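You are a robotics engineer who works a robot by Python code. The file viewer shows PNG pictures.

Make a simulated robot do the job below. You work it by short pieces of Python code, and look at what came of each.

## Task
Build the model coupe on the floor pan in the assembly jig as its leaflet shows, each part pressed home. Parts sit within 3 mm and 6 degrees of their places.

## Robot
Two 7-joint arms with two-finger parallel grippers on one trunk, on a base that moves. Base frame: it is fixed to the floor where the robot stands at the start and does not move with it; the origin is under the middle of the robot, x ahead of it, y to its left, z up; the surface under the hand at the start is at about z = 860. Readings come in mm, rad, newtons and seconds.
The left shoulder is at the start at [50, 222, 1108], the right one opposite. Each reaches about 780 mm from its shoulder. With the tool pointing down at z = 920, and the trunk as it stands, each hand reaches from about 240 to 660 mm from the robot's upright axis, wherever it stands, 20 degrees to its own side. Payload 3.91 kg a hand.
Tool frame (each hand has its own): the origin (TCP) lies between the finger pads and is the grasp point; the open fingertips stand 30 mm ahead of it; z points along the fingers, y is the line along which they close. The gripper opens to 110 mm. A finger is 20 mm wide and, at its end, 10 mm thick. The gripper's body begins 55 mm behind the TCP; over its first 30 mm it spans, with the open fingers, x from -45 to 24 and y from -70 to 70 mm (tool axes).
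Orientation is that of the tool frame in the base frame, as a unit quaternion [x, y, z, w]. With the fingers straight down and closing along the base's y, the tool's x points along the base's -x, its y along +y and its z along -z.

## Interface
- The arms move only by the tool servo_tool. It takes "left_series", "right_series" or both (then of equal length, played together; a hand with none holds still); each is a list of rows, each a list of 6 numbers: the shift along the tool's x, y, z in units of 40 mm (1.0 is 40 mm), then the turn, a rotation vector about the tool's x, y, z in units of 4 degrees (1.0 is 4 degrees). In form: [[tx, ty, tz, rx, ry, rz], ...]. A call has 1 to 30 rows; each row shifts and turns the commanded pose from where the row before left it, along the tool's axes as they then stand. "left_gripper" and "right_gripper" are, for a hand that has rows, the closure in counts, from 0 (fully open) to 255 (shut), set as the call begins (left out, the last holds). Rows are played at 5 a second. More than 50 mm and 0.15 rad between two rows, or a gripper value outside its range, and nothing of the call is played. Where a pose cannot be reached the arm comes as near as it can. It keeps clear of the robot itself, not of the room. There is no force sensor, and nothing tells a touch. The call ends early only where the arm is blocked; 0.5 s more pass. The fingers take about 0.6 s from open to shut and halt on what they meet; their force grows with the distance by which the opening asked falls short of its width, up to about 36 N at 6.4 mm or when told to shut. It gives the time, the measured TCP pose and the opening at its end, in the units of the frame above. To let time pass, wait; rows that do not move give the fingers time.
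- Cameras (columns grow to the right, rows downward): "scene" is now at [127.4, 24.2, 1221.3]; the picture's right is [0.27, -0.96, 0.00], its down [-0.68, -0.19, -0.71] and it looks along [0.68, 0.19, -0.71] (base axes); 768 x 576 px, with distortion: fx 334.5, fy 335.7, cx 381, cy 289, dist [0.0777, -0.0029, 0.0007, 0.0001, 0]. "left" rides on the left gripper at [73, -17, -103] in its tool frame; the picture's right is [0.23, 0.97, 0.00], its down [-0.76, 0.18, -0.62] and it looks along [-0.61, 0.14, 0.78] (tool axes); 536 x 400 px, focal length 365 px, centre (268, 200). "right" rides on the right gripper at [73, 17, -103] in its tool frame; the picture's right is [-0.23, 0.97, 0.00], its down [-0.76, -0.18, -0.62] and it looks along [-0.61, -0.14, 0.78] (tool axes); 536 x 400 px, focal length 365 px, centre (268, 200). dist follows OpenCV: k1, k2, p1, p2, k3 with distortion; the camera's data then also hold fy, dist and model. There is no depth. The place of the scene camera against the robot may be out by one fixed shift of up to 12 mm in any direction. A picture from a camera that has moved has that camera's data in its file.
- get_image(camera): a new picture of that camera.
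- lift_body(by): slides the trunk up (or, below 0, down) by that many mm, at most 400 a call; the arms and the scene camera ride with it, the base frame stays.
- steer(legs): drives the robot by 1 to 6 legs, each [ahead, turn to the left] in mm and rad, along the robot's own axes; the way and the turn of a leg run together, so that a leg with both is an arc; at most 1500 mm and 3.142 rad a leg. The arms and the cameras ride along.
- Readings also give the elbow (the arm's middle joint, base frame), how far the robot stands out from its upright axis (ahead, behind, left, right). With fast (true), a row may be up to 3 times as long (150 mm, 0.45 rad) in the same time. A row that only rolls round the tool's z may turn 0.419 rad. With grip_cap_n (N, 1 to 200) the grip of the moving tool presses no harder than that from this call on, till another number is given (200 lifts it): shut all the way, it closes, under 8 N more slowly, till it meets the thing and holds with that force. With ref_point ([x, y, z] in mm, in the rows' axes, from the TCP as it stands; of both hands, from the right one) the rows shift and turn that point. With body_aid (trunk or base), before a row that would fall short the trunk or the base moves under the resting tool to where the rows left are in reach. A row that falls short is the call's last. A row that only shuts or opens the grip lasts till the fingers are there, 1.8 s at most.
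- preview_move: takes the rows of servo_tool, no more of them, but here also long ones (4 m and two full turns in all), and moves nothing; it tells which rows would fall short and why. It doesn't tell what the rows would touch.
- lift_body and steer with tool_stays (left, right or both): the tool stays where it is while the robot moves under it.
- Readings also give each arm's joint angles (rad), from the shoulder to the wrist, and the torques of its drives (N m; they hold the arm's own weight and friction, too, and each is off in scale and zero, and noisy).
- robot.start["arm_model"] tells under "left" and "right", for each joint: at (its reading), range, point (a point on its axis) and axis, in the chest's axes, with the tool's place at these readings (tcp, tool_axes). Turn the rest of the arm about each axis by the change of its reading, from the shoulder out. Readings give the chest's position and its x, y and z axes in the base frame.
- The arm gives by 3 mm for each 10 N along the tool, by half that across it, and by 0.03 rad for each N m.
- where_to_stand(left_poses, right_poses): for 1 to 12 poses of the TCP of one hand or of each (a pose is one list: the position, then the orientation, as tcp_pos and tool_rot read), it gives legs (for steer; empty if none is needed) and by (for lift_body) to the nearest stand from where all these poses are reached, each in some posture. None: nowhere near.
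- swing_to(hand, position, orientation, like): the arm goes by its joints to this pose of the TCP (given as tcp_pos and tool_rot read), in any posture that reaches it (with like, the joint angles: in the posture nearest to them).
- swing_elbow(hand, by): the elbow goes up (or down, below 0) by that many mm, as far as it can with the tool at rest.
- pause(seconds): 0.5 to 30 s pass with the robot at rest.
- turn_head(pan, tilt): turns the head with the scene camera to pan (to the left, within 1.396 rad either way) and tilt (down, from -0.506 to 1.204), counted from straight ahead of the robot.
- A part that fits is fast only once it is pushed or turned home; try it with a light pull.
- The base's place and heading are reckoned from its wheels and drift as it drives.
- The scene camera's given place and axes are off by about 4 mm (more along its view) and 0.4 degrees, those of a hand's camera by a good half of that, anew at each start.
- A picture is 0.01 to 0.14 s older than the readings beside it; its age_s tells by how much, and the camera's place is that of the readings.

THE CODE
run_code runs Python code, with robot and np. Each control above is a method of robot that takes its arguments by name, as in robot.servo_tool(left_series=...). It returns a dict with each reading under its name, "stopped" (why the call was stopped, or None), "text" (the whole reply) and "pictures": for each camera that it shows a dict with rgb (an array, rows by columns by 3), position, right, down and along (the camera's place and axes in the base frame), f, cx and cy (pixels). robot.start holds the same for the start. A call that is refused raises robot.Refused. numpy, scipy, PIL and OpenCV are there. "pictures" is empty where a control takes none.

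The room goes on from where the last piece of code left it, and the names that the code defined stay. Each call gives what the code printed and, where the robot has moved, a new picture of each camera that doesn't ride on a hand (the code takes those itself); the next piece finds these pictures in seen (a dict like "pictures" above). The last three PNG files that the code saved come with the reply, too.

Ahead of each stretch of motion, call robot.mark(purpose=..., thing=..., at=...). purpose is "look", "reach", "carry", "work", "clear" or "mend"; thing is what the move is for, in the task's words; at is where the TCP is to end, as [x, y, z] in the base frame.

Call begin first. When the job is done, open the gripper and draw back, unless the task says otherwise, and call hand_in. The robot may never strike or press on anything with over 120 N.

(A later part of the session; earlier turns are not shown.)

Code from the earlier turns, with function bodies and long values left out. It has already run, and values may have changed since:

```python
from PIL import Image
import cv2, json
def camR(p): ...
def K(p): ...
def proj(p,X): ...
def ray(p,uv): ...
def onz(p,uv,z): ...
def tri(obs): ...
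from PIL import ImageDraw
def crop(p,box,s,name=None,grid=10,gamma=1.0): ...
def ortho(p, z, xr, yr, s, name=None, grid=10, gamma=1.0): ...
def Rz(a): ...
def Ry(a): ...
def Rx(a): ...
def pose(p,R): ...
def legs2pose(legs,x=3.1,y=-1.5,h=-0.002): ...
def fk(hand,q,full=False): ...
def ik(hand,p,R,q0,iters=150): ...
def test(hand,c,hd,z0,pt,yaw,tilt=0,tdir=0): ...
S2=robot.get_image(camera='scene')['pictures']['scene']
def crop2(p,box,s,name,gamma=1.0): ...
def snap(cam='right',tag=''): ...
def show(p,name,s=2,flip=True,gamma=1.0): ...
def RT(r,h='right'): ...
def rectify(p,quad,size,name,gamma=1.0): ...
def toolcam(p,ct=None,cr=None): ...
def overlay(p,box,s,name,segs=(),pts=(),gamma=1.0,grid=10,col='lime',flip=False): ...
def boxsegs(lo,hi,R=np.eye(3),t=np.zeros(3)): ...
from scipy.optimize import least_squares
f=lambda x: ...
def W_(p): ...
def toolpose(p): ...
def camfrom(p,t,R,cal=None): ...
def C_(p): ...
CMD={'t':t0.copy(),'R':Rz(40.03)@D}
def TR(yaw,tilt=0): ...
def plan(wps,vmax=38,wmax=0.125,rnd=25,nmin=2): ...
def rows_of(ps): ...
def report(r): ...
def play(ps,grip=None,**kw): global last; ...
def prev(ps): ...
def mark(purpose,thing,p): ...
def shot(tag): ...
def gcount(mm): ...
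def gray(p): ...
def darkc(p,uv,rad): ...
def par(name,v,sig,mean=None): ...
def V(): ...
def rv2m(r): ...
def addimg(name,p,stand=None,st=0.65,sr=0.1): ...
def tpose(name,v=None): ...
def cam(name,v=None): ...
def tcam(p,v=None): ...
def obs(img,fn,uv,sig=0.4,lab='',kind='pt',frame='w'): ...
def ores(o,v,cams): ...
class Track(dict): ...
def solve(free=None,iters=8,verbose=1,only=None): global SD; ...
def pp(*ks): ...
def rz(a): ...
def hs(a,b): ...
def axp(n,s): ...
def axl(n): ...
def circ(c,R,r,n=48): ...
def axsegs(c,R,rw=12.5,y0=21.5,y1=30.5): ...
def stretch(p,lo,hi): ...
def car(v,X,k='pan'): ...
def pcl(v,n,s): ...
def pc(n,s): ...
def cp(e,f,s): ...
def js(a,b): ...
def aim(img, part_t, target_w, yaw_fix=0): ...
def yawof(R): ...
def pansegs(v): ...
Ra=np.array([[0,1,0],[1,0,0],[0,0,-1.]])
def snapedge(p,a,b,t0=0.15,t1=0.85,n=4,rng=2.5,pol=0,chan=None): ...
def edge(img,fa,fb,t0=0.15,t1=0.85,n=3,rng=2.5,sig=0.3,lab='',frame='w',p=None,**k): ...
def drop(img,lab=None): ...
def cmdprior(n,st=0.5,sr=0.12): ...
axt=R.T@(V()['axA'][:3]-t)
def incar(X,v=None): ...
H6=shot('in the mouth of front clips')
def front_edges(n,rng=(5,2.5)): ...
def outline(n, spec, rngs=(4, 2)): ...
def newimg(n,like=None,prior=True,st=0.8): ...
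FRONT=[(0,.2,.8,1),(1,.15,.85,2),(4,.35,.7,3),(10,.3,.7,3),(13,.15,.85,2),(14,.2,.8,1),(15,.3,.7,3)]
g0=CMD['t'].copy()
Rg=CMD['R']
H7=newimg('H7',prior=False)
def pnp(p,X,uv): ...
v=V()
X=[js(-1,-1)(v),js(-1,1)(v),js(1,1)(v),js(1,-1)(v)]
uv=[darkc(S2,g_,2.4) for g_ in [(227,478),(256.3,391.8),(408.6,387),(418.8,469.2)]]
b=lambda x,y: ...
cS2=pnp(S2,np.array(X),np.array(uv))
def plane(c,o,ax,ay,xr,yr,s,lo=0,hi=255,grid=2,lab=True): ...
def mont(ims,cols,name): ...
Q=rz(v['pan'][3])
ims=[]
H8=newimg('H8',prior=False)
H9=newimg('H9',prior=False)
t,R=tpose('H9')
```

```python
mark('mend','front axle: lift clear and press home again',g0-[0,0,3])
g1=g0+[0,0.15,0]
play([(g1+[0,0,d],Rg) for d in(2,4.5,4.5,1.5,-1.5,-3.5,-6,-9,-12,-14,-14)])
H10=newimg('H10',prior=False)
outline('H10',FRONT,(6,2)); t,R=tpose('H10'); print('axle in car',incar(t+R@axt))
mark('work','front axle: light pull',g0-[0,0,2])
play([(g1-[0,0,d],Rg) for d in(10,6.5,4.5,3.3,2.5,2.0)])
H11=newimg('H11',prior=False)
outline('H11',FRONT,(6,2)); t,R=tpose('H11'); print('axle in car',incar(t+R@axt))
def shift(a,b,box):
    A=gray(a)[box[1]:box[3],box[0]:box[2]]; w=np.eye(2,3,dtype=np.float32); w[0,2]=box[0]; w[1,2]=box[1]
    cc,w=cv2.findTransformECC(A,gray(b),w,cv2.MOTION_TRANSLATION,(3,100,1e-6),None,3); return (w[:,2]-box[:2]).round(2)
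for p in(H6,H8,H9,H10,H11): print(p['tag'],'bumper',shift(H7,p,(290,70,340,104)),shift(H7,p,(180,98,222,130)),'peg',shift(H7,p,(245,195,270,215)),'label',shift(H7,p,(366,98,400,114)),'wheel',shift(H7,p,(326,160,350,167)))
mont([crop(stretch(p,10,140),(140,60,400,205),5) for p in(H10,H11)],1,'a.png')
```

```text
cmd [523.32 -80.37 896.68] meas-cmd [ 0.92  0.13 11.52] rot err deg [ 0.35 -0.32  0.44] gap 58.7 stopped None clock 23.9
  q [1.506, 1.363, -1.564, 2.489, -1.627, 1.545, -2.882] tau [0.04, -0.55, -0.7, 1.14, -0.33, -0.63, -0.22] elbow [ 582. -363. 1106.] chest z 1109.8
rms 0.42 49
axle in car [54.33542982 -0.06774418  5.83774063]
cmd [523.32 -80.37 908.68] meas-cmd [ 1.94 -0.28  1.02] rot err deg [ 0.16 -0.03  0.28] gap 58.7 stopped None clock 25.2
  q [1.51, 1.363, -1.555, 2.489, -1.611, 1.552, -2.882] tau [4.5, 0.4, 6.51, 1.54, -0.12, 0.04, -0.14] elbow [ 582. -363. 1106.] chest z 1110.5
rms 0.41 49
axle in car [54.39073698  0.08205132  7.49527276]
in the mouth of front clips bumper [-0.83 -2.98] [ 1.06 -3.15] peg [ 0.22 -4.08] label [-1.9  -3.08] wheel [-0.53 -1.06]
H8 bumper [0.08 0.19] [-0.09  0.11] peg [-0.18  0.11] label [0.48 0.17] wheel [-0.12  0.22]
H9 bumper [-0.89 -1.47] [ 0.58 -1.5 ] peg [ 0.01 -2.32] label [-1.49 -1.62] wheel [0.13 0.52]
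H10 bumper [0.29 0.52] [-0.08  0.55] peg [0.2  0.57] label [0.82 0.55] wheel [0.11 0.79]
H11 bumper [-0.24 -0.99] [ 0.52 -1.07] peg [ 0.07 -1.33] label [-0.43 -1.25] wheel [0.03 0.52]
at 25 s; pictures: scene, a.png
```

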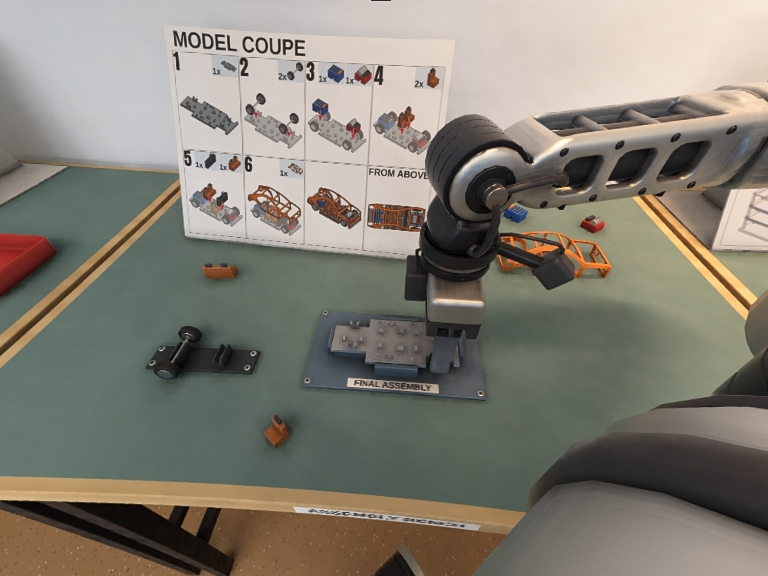

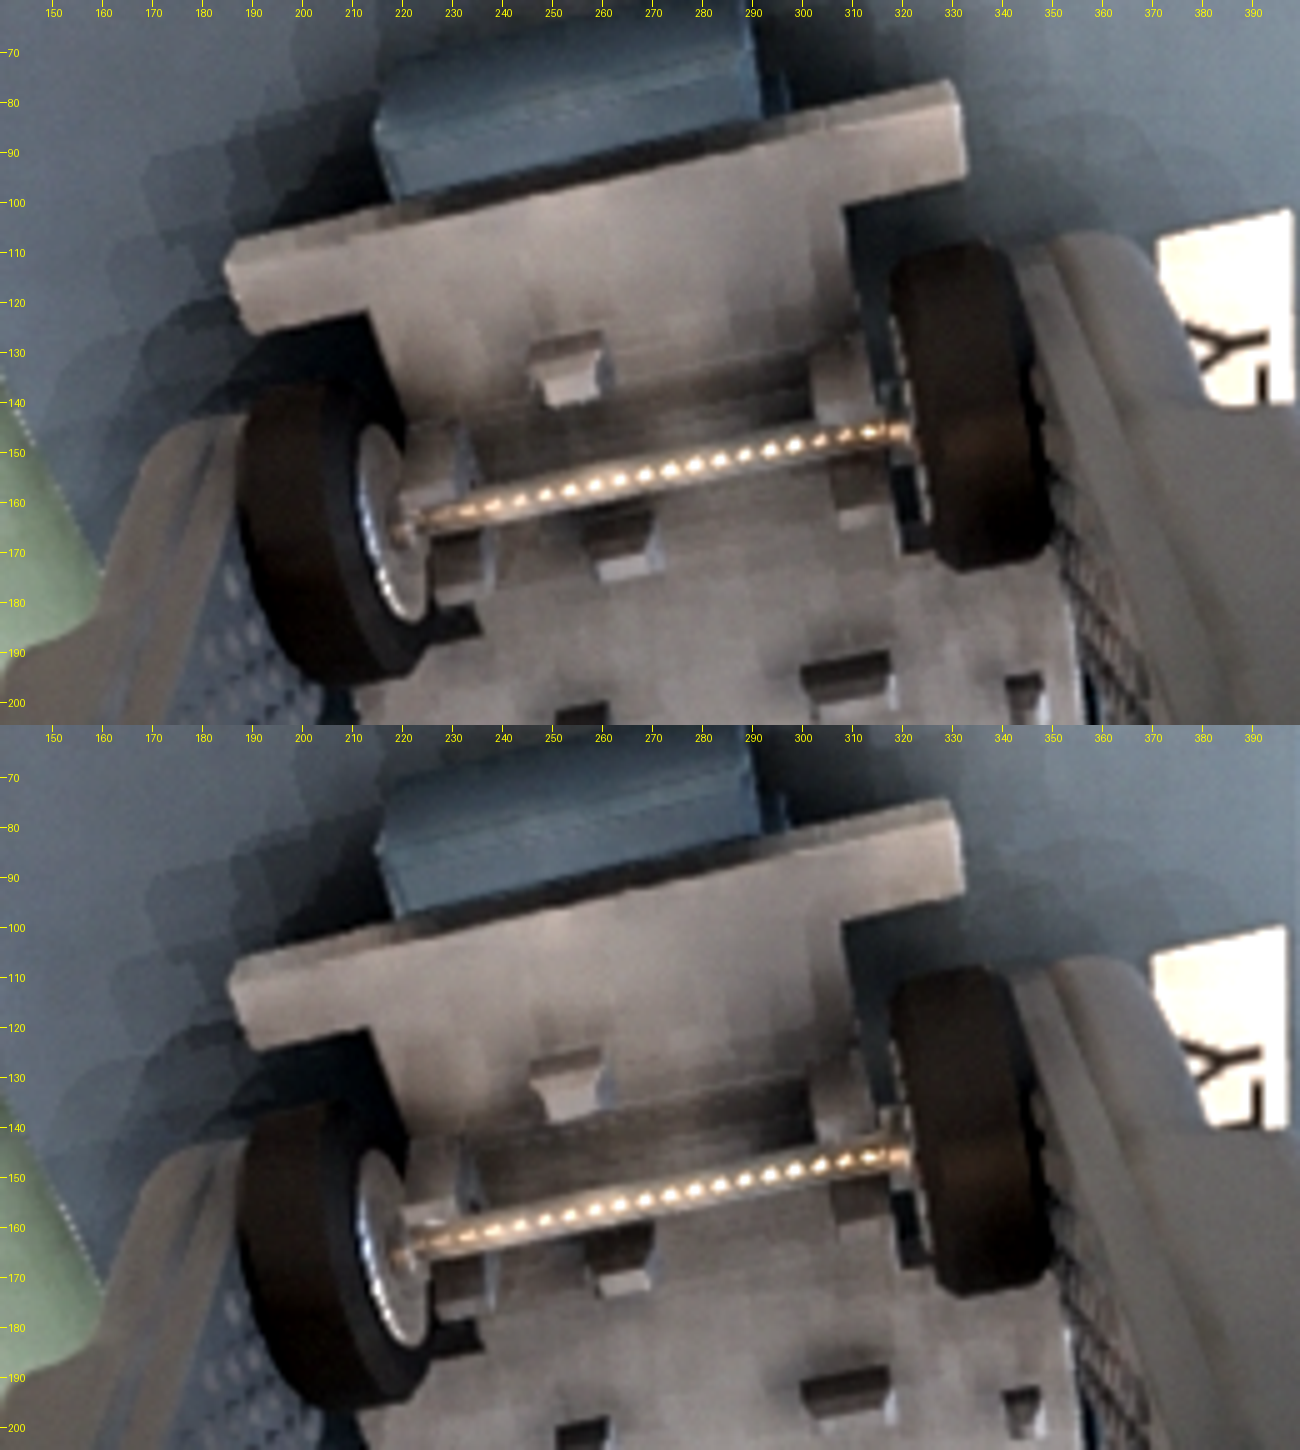

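```python
mark('mend','front axle: lift clear and press home again',g0-[0,0,3])
play([(g1+[0,0,d],Rg) for d in(2,6,6,2,-2,-6,-11,-16,-20,-23,-23)])
H12=newimg('H12',prior=False)
outline('H12',FRONT,(6,2)); t,R=tpose('H12'); print('axle in car',incar(t+R@axt))
for p in(H10,H12): print(p['tag'],'bumper',shift(H7,p,(290,70,340,104)),shift(H7,p,(180,98,222,130)),'peg',shift(H7,p,(245,195,270,215)),'label',shift(H7,p,(366,98,400,114)),'wheel',shift(H7,p,(326,160,350,167)),'rod',shift(H7,p,(272,144,298,158)))
mont([crop(stretch(p,10,140),(140,60,400,205),5) for p in(H10,H12)],1,'a.png')
```

```text
cmd [523.32 -80.37 887.68] meas-cmd [ 0.94  1.52 16.62] rot err deg [ 0.41 -0.41  0.44] gap 59.0 stopped None clock 27.6
  q [1.482, 1.363, -1.557, 2.489, -1.648, 1.534, -2.883] tau [-2.49, -0.21, -5.11, 0.77, -0.34, -0.67, -0.32] elbow [ 580. -364. 1104.] chest z 1111.0
rms 0.42 49
axle in car [53.81443598 -0.26648127  1.7732915 ]
H10 bumper [0.29 0.52] [-0.08  0.55] peg [0.2  0.57] label [0.82 0.55] wheel [0.11 0.79] rod [-1.88  1.02]
Traceback (most recent call last):
  File "code34", line 6, in <module>
    for p in(H10,H12): print(p['tag'],'bumper',shift(H7,p,(290,70,340,104)),shift(H7,p,(180,98,222,130)),'peg',shift(H7,p,(245,195,270,215)),'label',shift(H7,p,(366,98,400,114)),'wheel',shift(H7,p,(326,160,350,167)),'rod',shift(H7,p,(272,144,298,158)))
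                                                                                                               ~~~~~^^^^^^^^^^^^^^^^^^^^^^^^
  File "code33", line 13, in shift
    cc,w=cv2.findTransformECC(A,gray(b),w,cv2.MOTION_TRANSLATION,(3,100,1e-6),None,3); return (w[:,2]-box[:2]).round(2)
         ~~~~~~~~~~~~~~~~~~~~^^^^^^^^^^^^^^^^^^^^^^^^^^^^^^^^^^^^^^^^^^^^^^^^^^^^^^^^
cv2.error: OpenCV(4.12.0) /io/opencv/modules/video/src/ecc.cpp:589: error: (-7:Iterations do not converge) The algorithm stopped before its convergence. The correlation is going to be minimized. Images may be uncorrelated or non-overlapped in function 'findTransformECC'
at 28 s; pictures: scene
```

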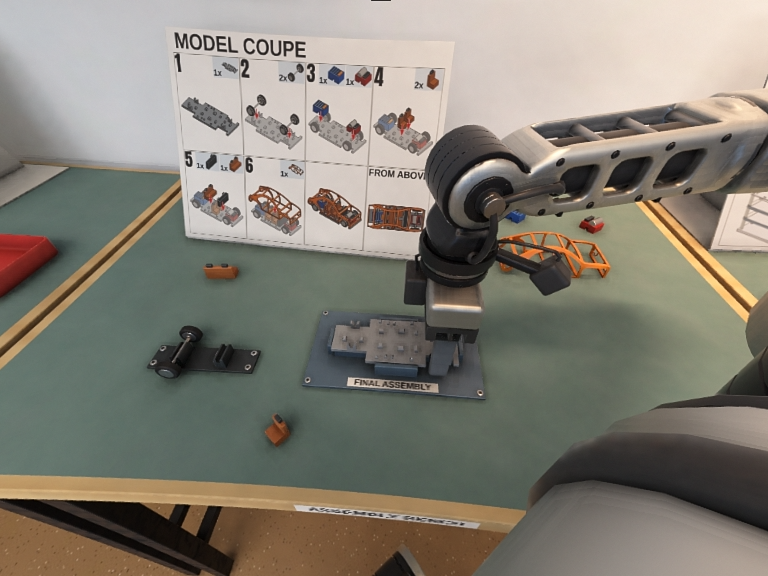

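```python
mont([crop(stretch(p,10,140),(140,60,400,215),5) for p in(H10,H12)],1,'a.png')
mont([overlay(stretch(cam(n),10,140),(175,100,365,210),7,None,pansegs(V())+[np.array([car(V(),[53.95,-20,z]),car(V(),[53.95,20,z])]) for z in(5.6,)]) for n in('H10','H12')],1,'b.png')
```

```text
at 28 s; pictures: a.png, b.png
```

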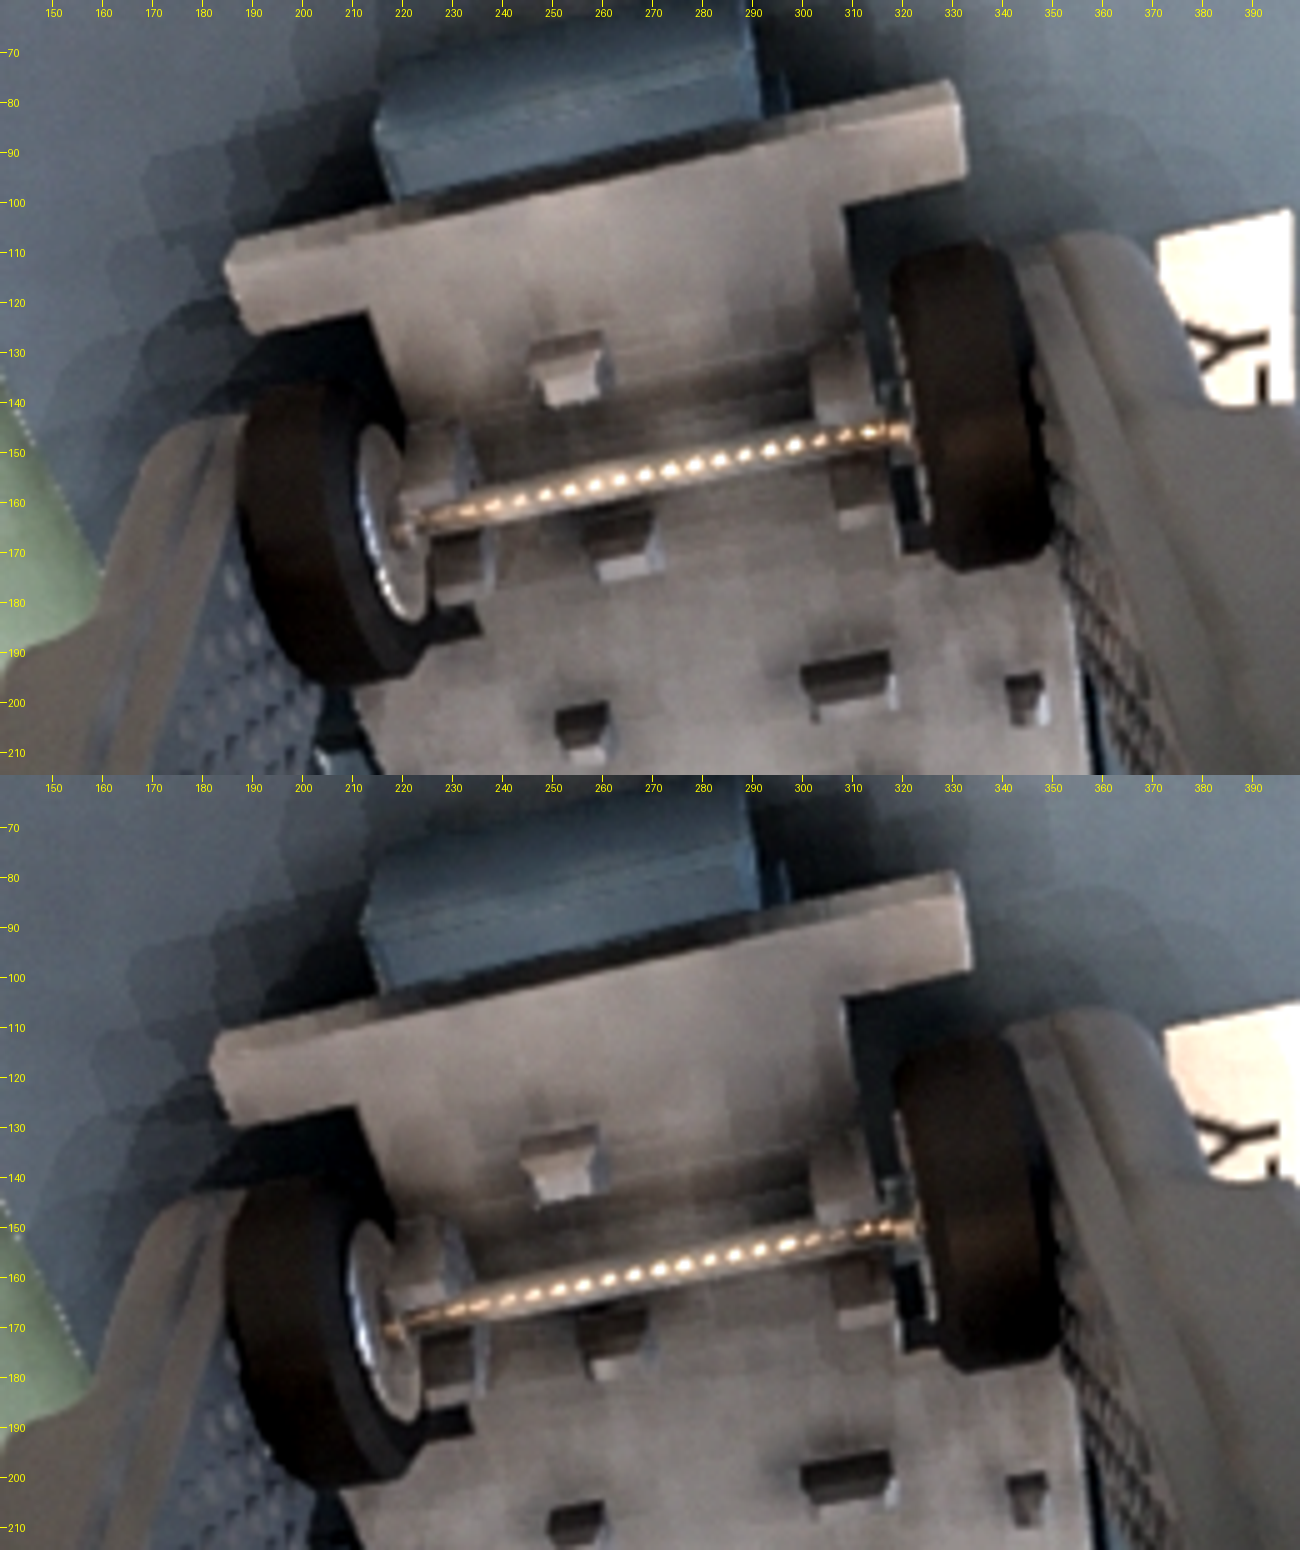

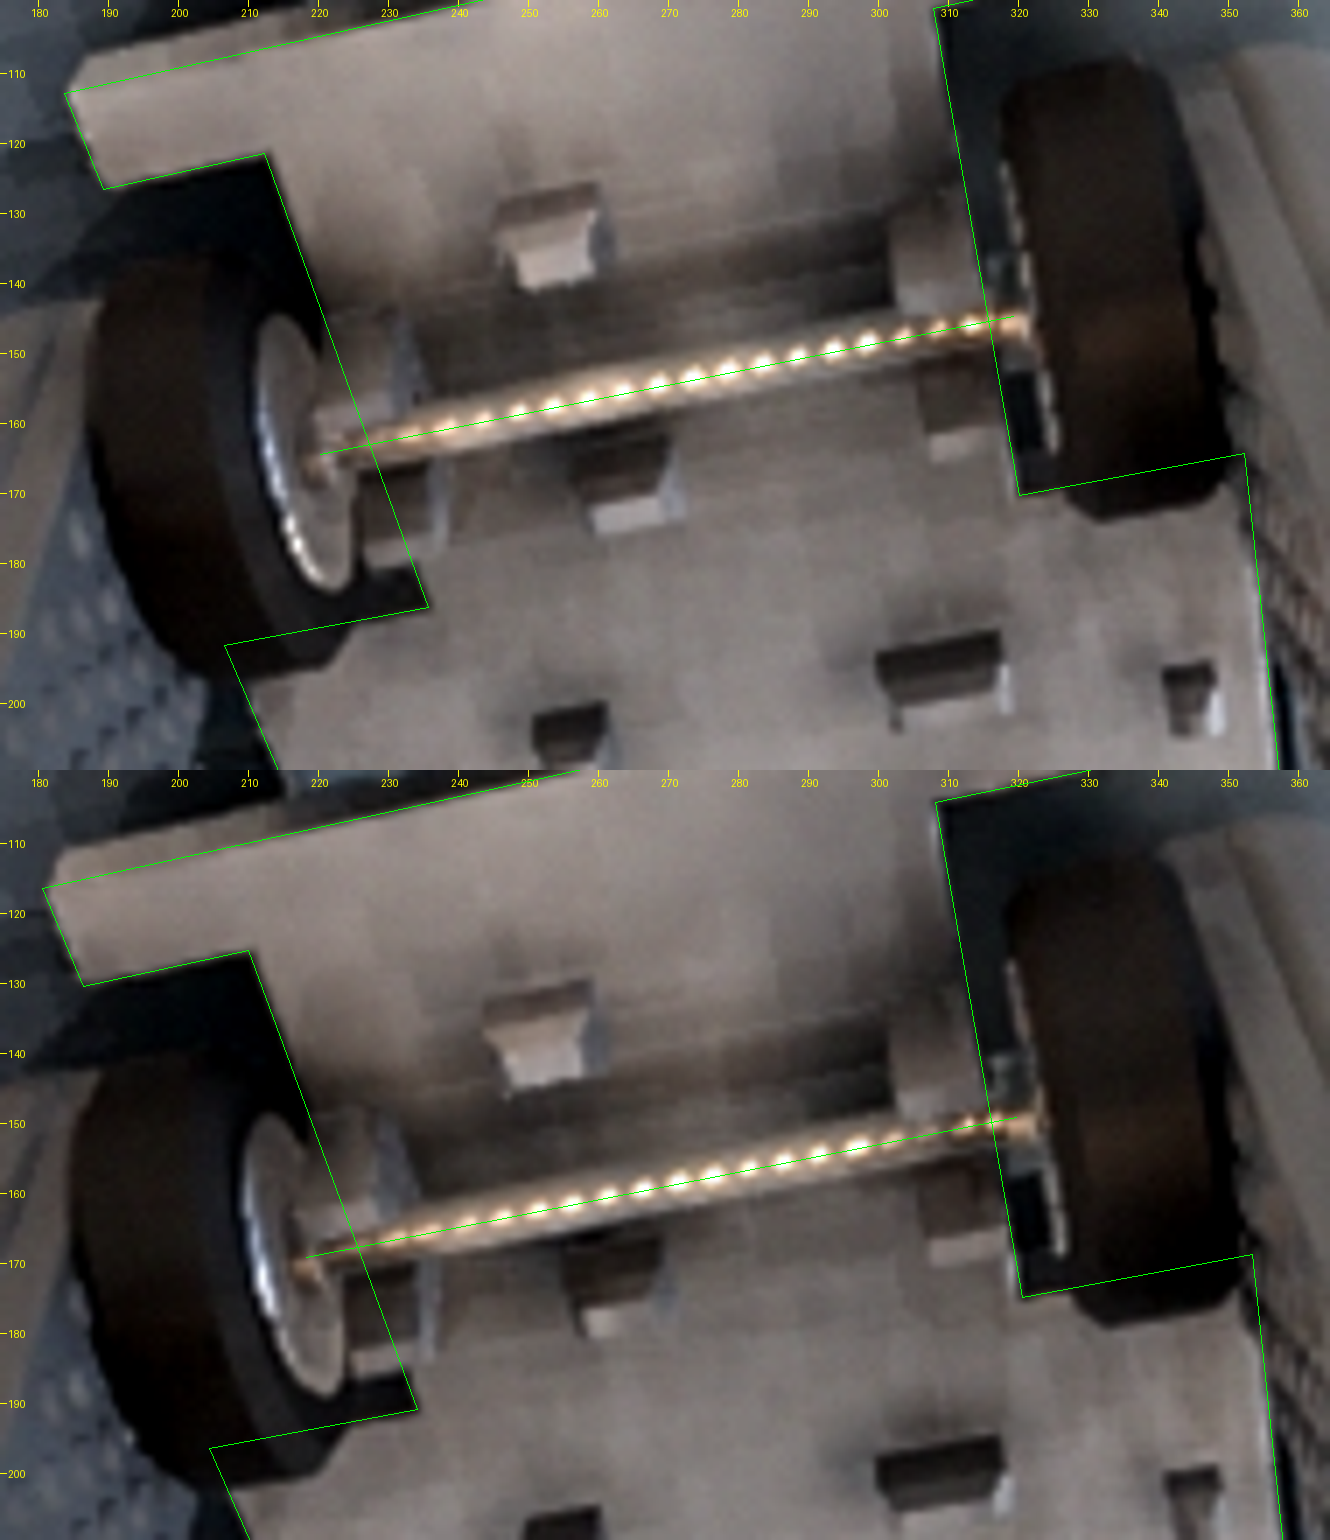

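```python
zn=g0[2]-(9.38-1.8)
gz=lambda z:np.array([g1[0],g1[1],z])
mark('work','front axle: light pull',gz(zn+2.5))
play([(gz(zn+d),Rg) for d in(-9,-3,-0.7)])
H13=newimg('H13',prior=False)
play([(gz(zn+d),Rg) for d in(-0.7,-0.7,0.5,1.5,2.5)],grip=255,grip_cap_n=1.5)
H14=newimg('H14',prior=False)
for n in('H13','H14'):
    outline(n,FRONT,(6,2)); t,R=tpose(n); print('hand ref in car',incar(t+R@axt))
mont([overlay(stretch(cam(n),10,140),(175,100,365,210),7,None,pansegs(V())+[np.array([car(V(),[53.95,-20,z]),car(V(),[53.95,20,z])]) for z in(5.6,)]) for n in('H13','H14')],1,'b.png')
```

```text
cmd [523.32 -80.37 902.4 ] meas-cmd [1.16 1.54 2.4 ] rot err deg [0.19 0.13 0.28] gap 58.6 stopped None clock 28.3
  q [1.484, 1.36, -1.55, 2.489, -1.634, 1.545, -2.878] tau [3.35, 0.35, 6.02, 1.8, -0.16, -0.12, -0.18] elbow [ 580. -365. 1106.] chest z 1107.9
cmd [523.32 -80.37 905.6 ] meas-cmd [1.35 0.39 0.1 ] rot err deg [ 0.16 -0.03  0.28] gap 59.8 stopped None clock 29.5
  q [1.487, 1.36, -1.546, 2.491, -1.63, 1.548, -2.876] tau [4.43, 0.51, 6.39, 1.78, -0.18, -0.03, -0.24] elbow [ 579. -362. 1105.] chest z 1108.4
rms 0.41 49
hand ref in car [53.91607166 -0.21542727  2.2242475 ]
rms 0.43 49
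hand ref in car [54.0856165  -0.36299836  4.00576601]
at 30 s; pictures: scene, b.png
```

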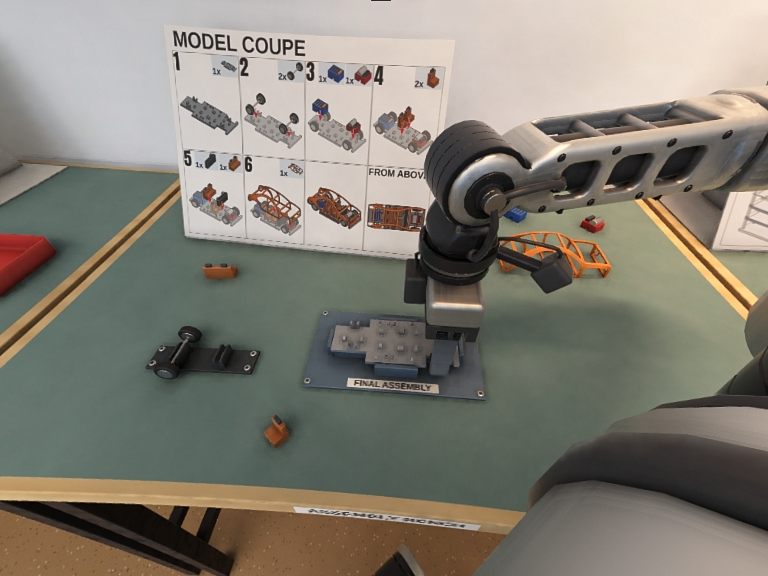

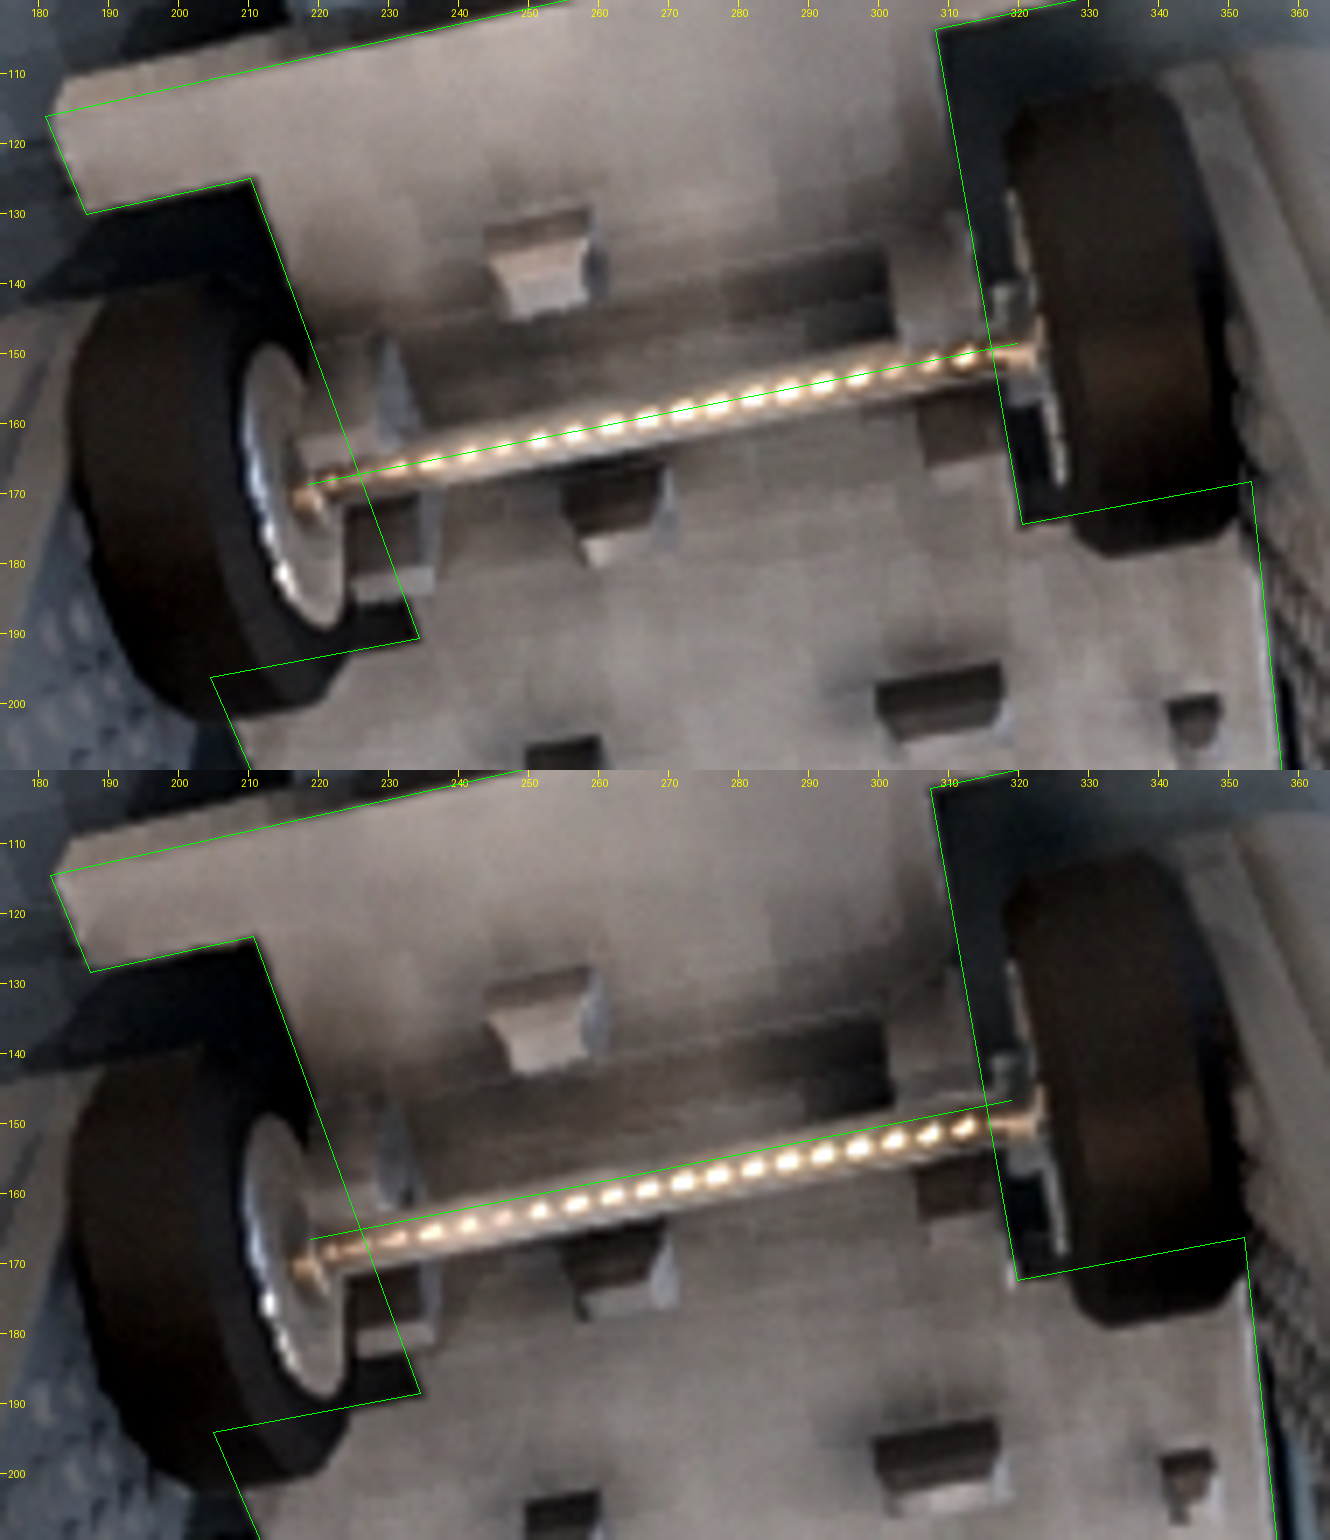

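```python
mark('carry','front axle',gz(zn-1))
play([(gz(zn+d),Rg) for d in(0.5,-1.2)])
mark('clear','front axle',gz(950))
play([(gz(zn-1.2),Rg)],grip=gcount(80),grip_cap_n=200)
H15=shot('front axle let go')
g=(495.1,226.7,897.5)
mark('reach','rear axle',g)
play(plan([(gz(950),Rg),((495.1,226.7,950),TR(89.7)),(g,TR(89.7))]))
H16=newimg('H16')
play([(CMD['t'],CMD['R'])],grip=255)
H17=shot('axle B gripped')
mont([crop(stretch(H15,10,140),(140,60,400,215),5),overlay(stretch(tcam(H17),10,140),(140,60,400,215),5,None,axsegs([0,0,21.4],Ra,12.3,22.3,28.5))],1,'a.png')
```

```text
cmd [523.32 -80.37 901.9 ] meas-cmd [1.81 0.21 1.9 ] rot err deg [ 0.13 -0.19  0.28] gap 59.8 stopped None clock 30.1
  q [1.48, 1.36, -1.55, 2.491, -1.639, 1.545, -2.876] tau [3.27, 0.03, 5.31, 1.41, -0.32, -0.25, -0.15] elbow [ 580. -362. 1105.] chest z 1110.3
cmd [523.32 -80.37 901.9 ] meas-cmd [2.11 0.41 1.3 ] rot err deg [ 0.06 -0.1   0.28] gap 79.7 stopped None clock 30.7
  q [1.475, 1.36, -1.553, 2.491, -1.646, 1.539, -2.875] tau [3.84, 0.11, 6.32, 1.93, -0.2, -0.1, -0.16] elbow [ 581. -362. 1105.] chest z 1110.1
cmd [495.1 226.7 897.5] meas-cmd [0.07 0.83 1.2 ] rot err deg [ 0.13 -0.19  0.08] gap 79.7 stopped None clock 33.7
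  q [1.553, 0.237, -1.606, 1.508, -1.588, 1.531, -2.737] tau [9.49, -0.22, 7.78, 1.99, -0.3, -0.17, -0.16] elbow [ 588.  -47. 1102.] chest z 1107.3
cmd [495.1 226.7 897.5] meas-cmd [0.28 0.53 0.8 ] rot err deg [ 0.13 -0.19  0.08] gap 59.0 stopped None clock 34.7
  q [1.552, 0.239, -1.606, 1.51, -1.59, 1.529, -2.735] tau [10.31, -0.26, 8.34, 1.6, -0.2, -0.03, -0.21] elbow [ 588.  -47. 1102.] chest z 1107.3
at 35 s; pictures: scene, a.png
```

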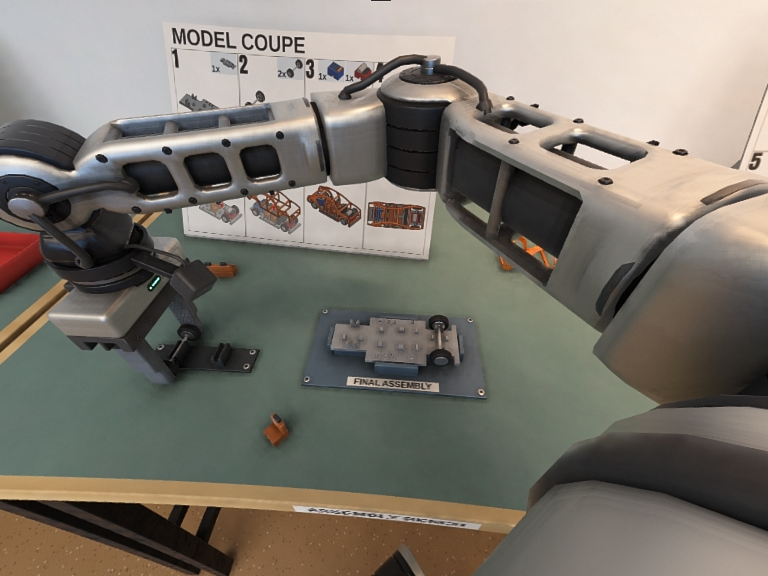

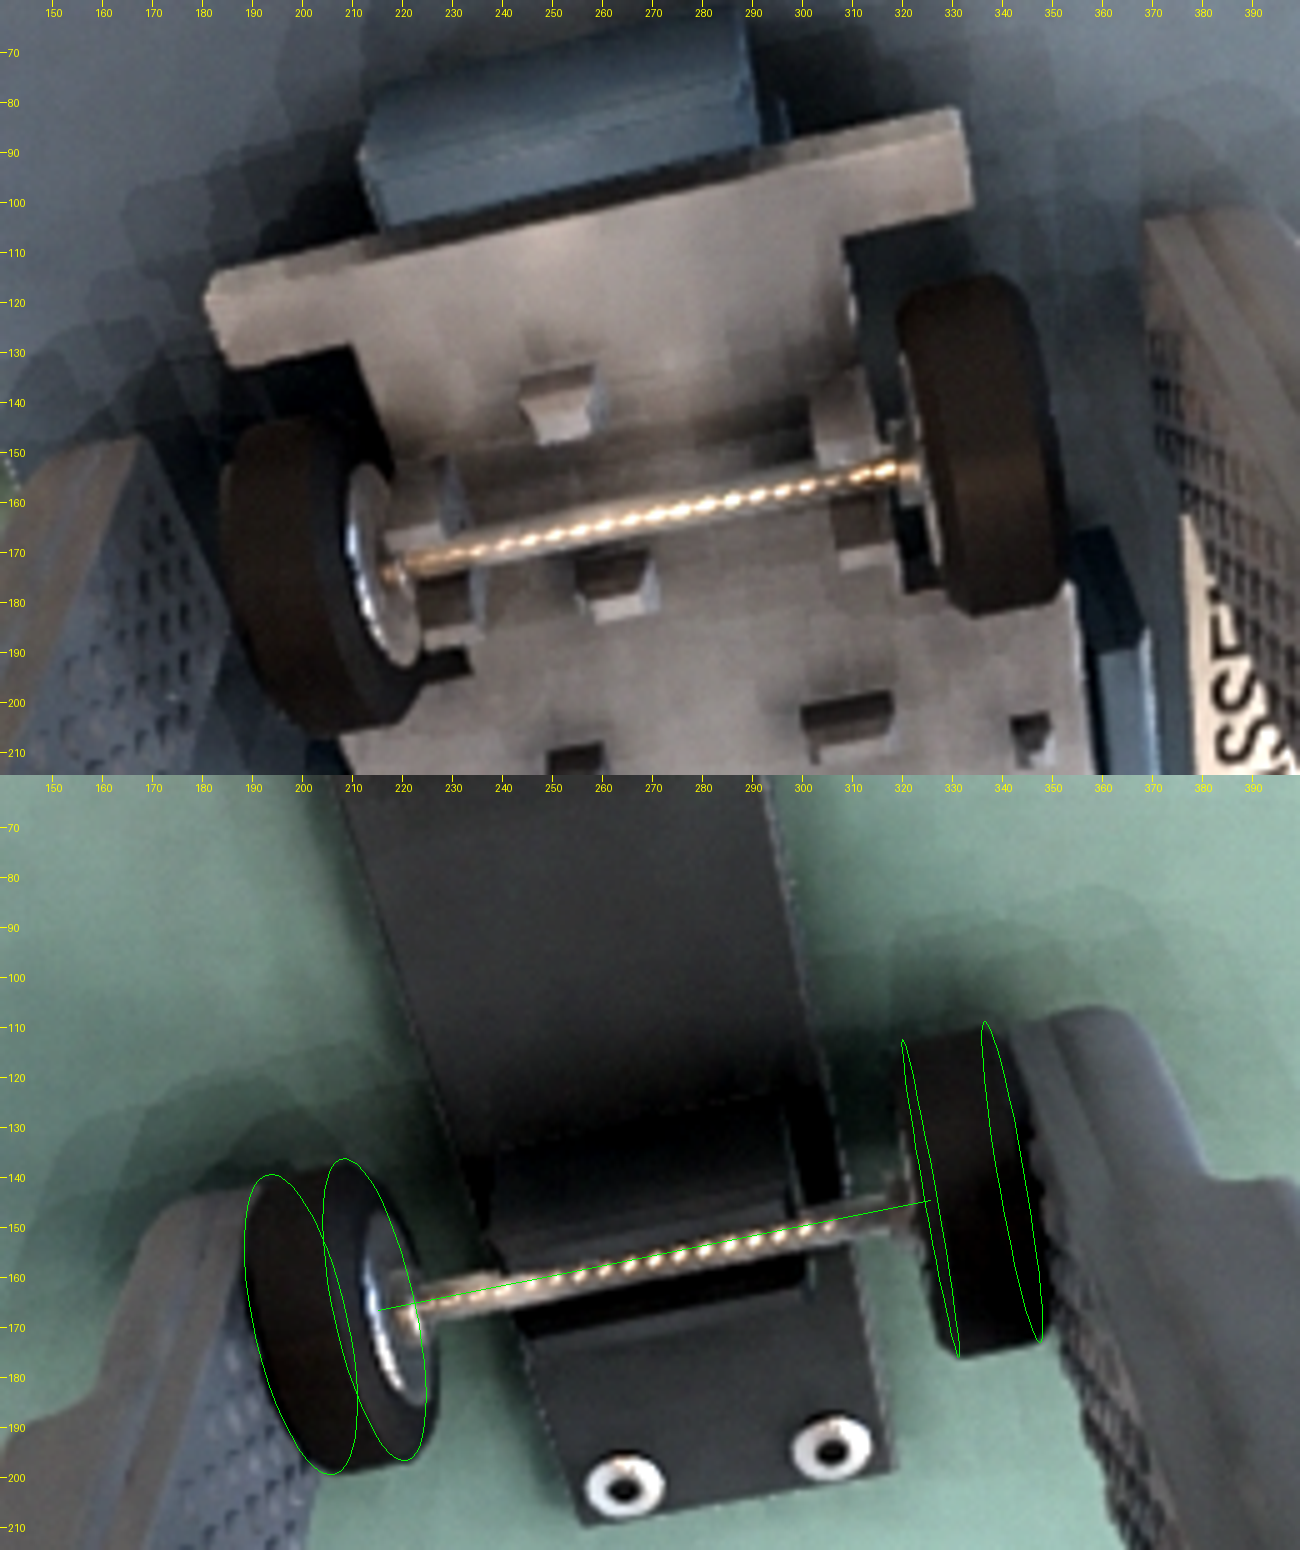

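```python
addimg('H17',H17)
for n,p in(('H16',H16),('H17',H17)):
    for (a,b),g_ in [((-1,1),(305.7,194.5)),((1,1),(264.4,202.3))]:
        c=darkc(p,g_,4.3); obs(n,hs(a,b),c,0.25,'hs')
for n in ('H7','H8','H9','H10','H11','H12','H13','H14'): drop(n)
solve(); pp('dt','dr','pan','clip','coff','axB')
t,R=tpose('H17'); axt=R.T@(V()['axB'][:3]-t); print('axle in tool',axt, tpose('H16')[0]-H16['cmd'][0])
v=V(); axt[1]=0
tg=car(v,[v['clip'][1],0,16.5])
g=tg-TR(89.6)@axt-np.array([1.0,-0.2,-0.4]); print(g)
mark('carry','rear axle',g-[0,0,11])
play(plan([((495.1,226.7,945),TR(89.7)),((g[0],g[1],945),TR(89.5)),(g,TR(89.5))]))
H18=newimg('H18')
overlay(stretch(cam('H18'),20,160),(150,0,400,270),5,'a.png',pansegs(v),[cp(1,f,s)(v) for f in(1,-1) for s in(1,-1)]+[js(-1,1)(v),js(-1,-1)(v)])
show(H18,'r.png',2.4,gamma=0.7)
```

```text
rms 0.49 242
dt [ 2.03 -0.03  2.42] +- [0.41 0.41 1.24]
dr [ 0.05  0.05 -0.02] +- [0.11 0.13 0.11]
pan [525.   -27.6  879.77 -90.16] +- [0.37 0.69 1.5  0.14]
clip [ 53.85 -51.     4.55  16.36  10.2 ] +- [0.3  0.36 0.1  0.12 0.32]
coff [ 0.98 -0.29 -0.24  0.    0.    0.  ] +- [0.3  0.3  0.31 0.   0.   0.  ]
axB [495.88 226.52 875.77   0.93] +- [0.4  0.68 1.51 0.64]
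axle in tool [1.78027538e-02 3.10861220e-01 2.16314426e+01] [0.8453967  0.18120049 0.23865292]
[524.14733535  23.62431085 918.30221586]
cmd [524.15  23.62 918.3 ] meas-cmd [1.68 1.5  0.5 ] rot err deg [ 0.06 -0.1   0.28] gap 59.0 stopped None clock 37.0
  q [1.588, 0.934, -1.576, 2.231, -1.559, 1.571, -2.712] tau [6.54, -0.22, 7.38, 1.35, -0.16, -0.08, -0.13] elbow [ 626. -246. 1108.] chest z 1105.8
at 37 s; pictures: scene, a.png, r.png
```

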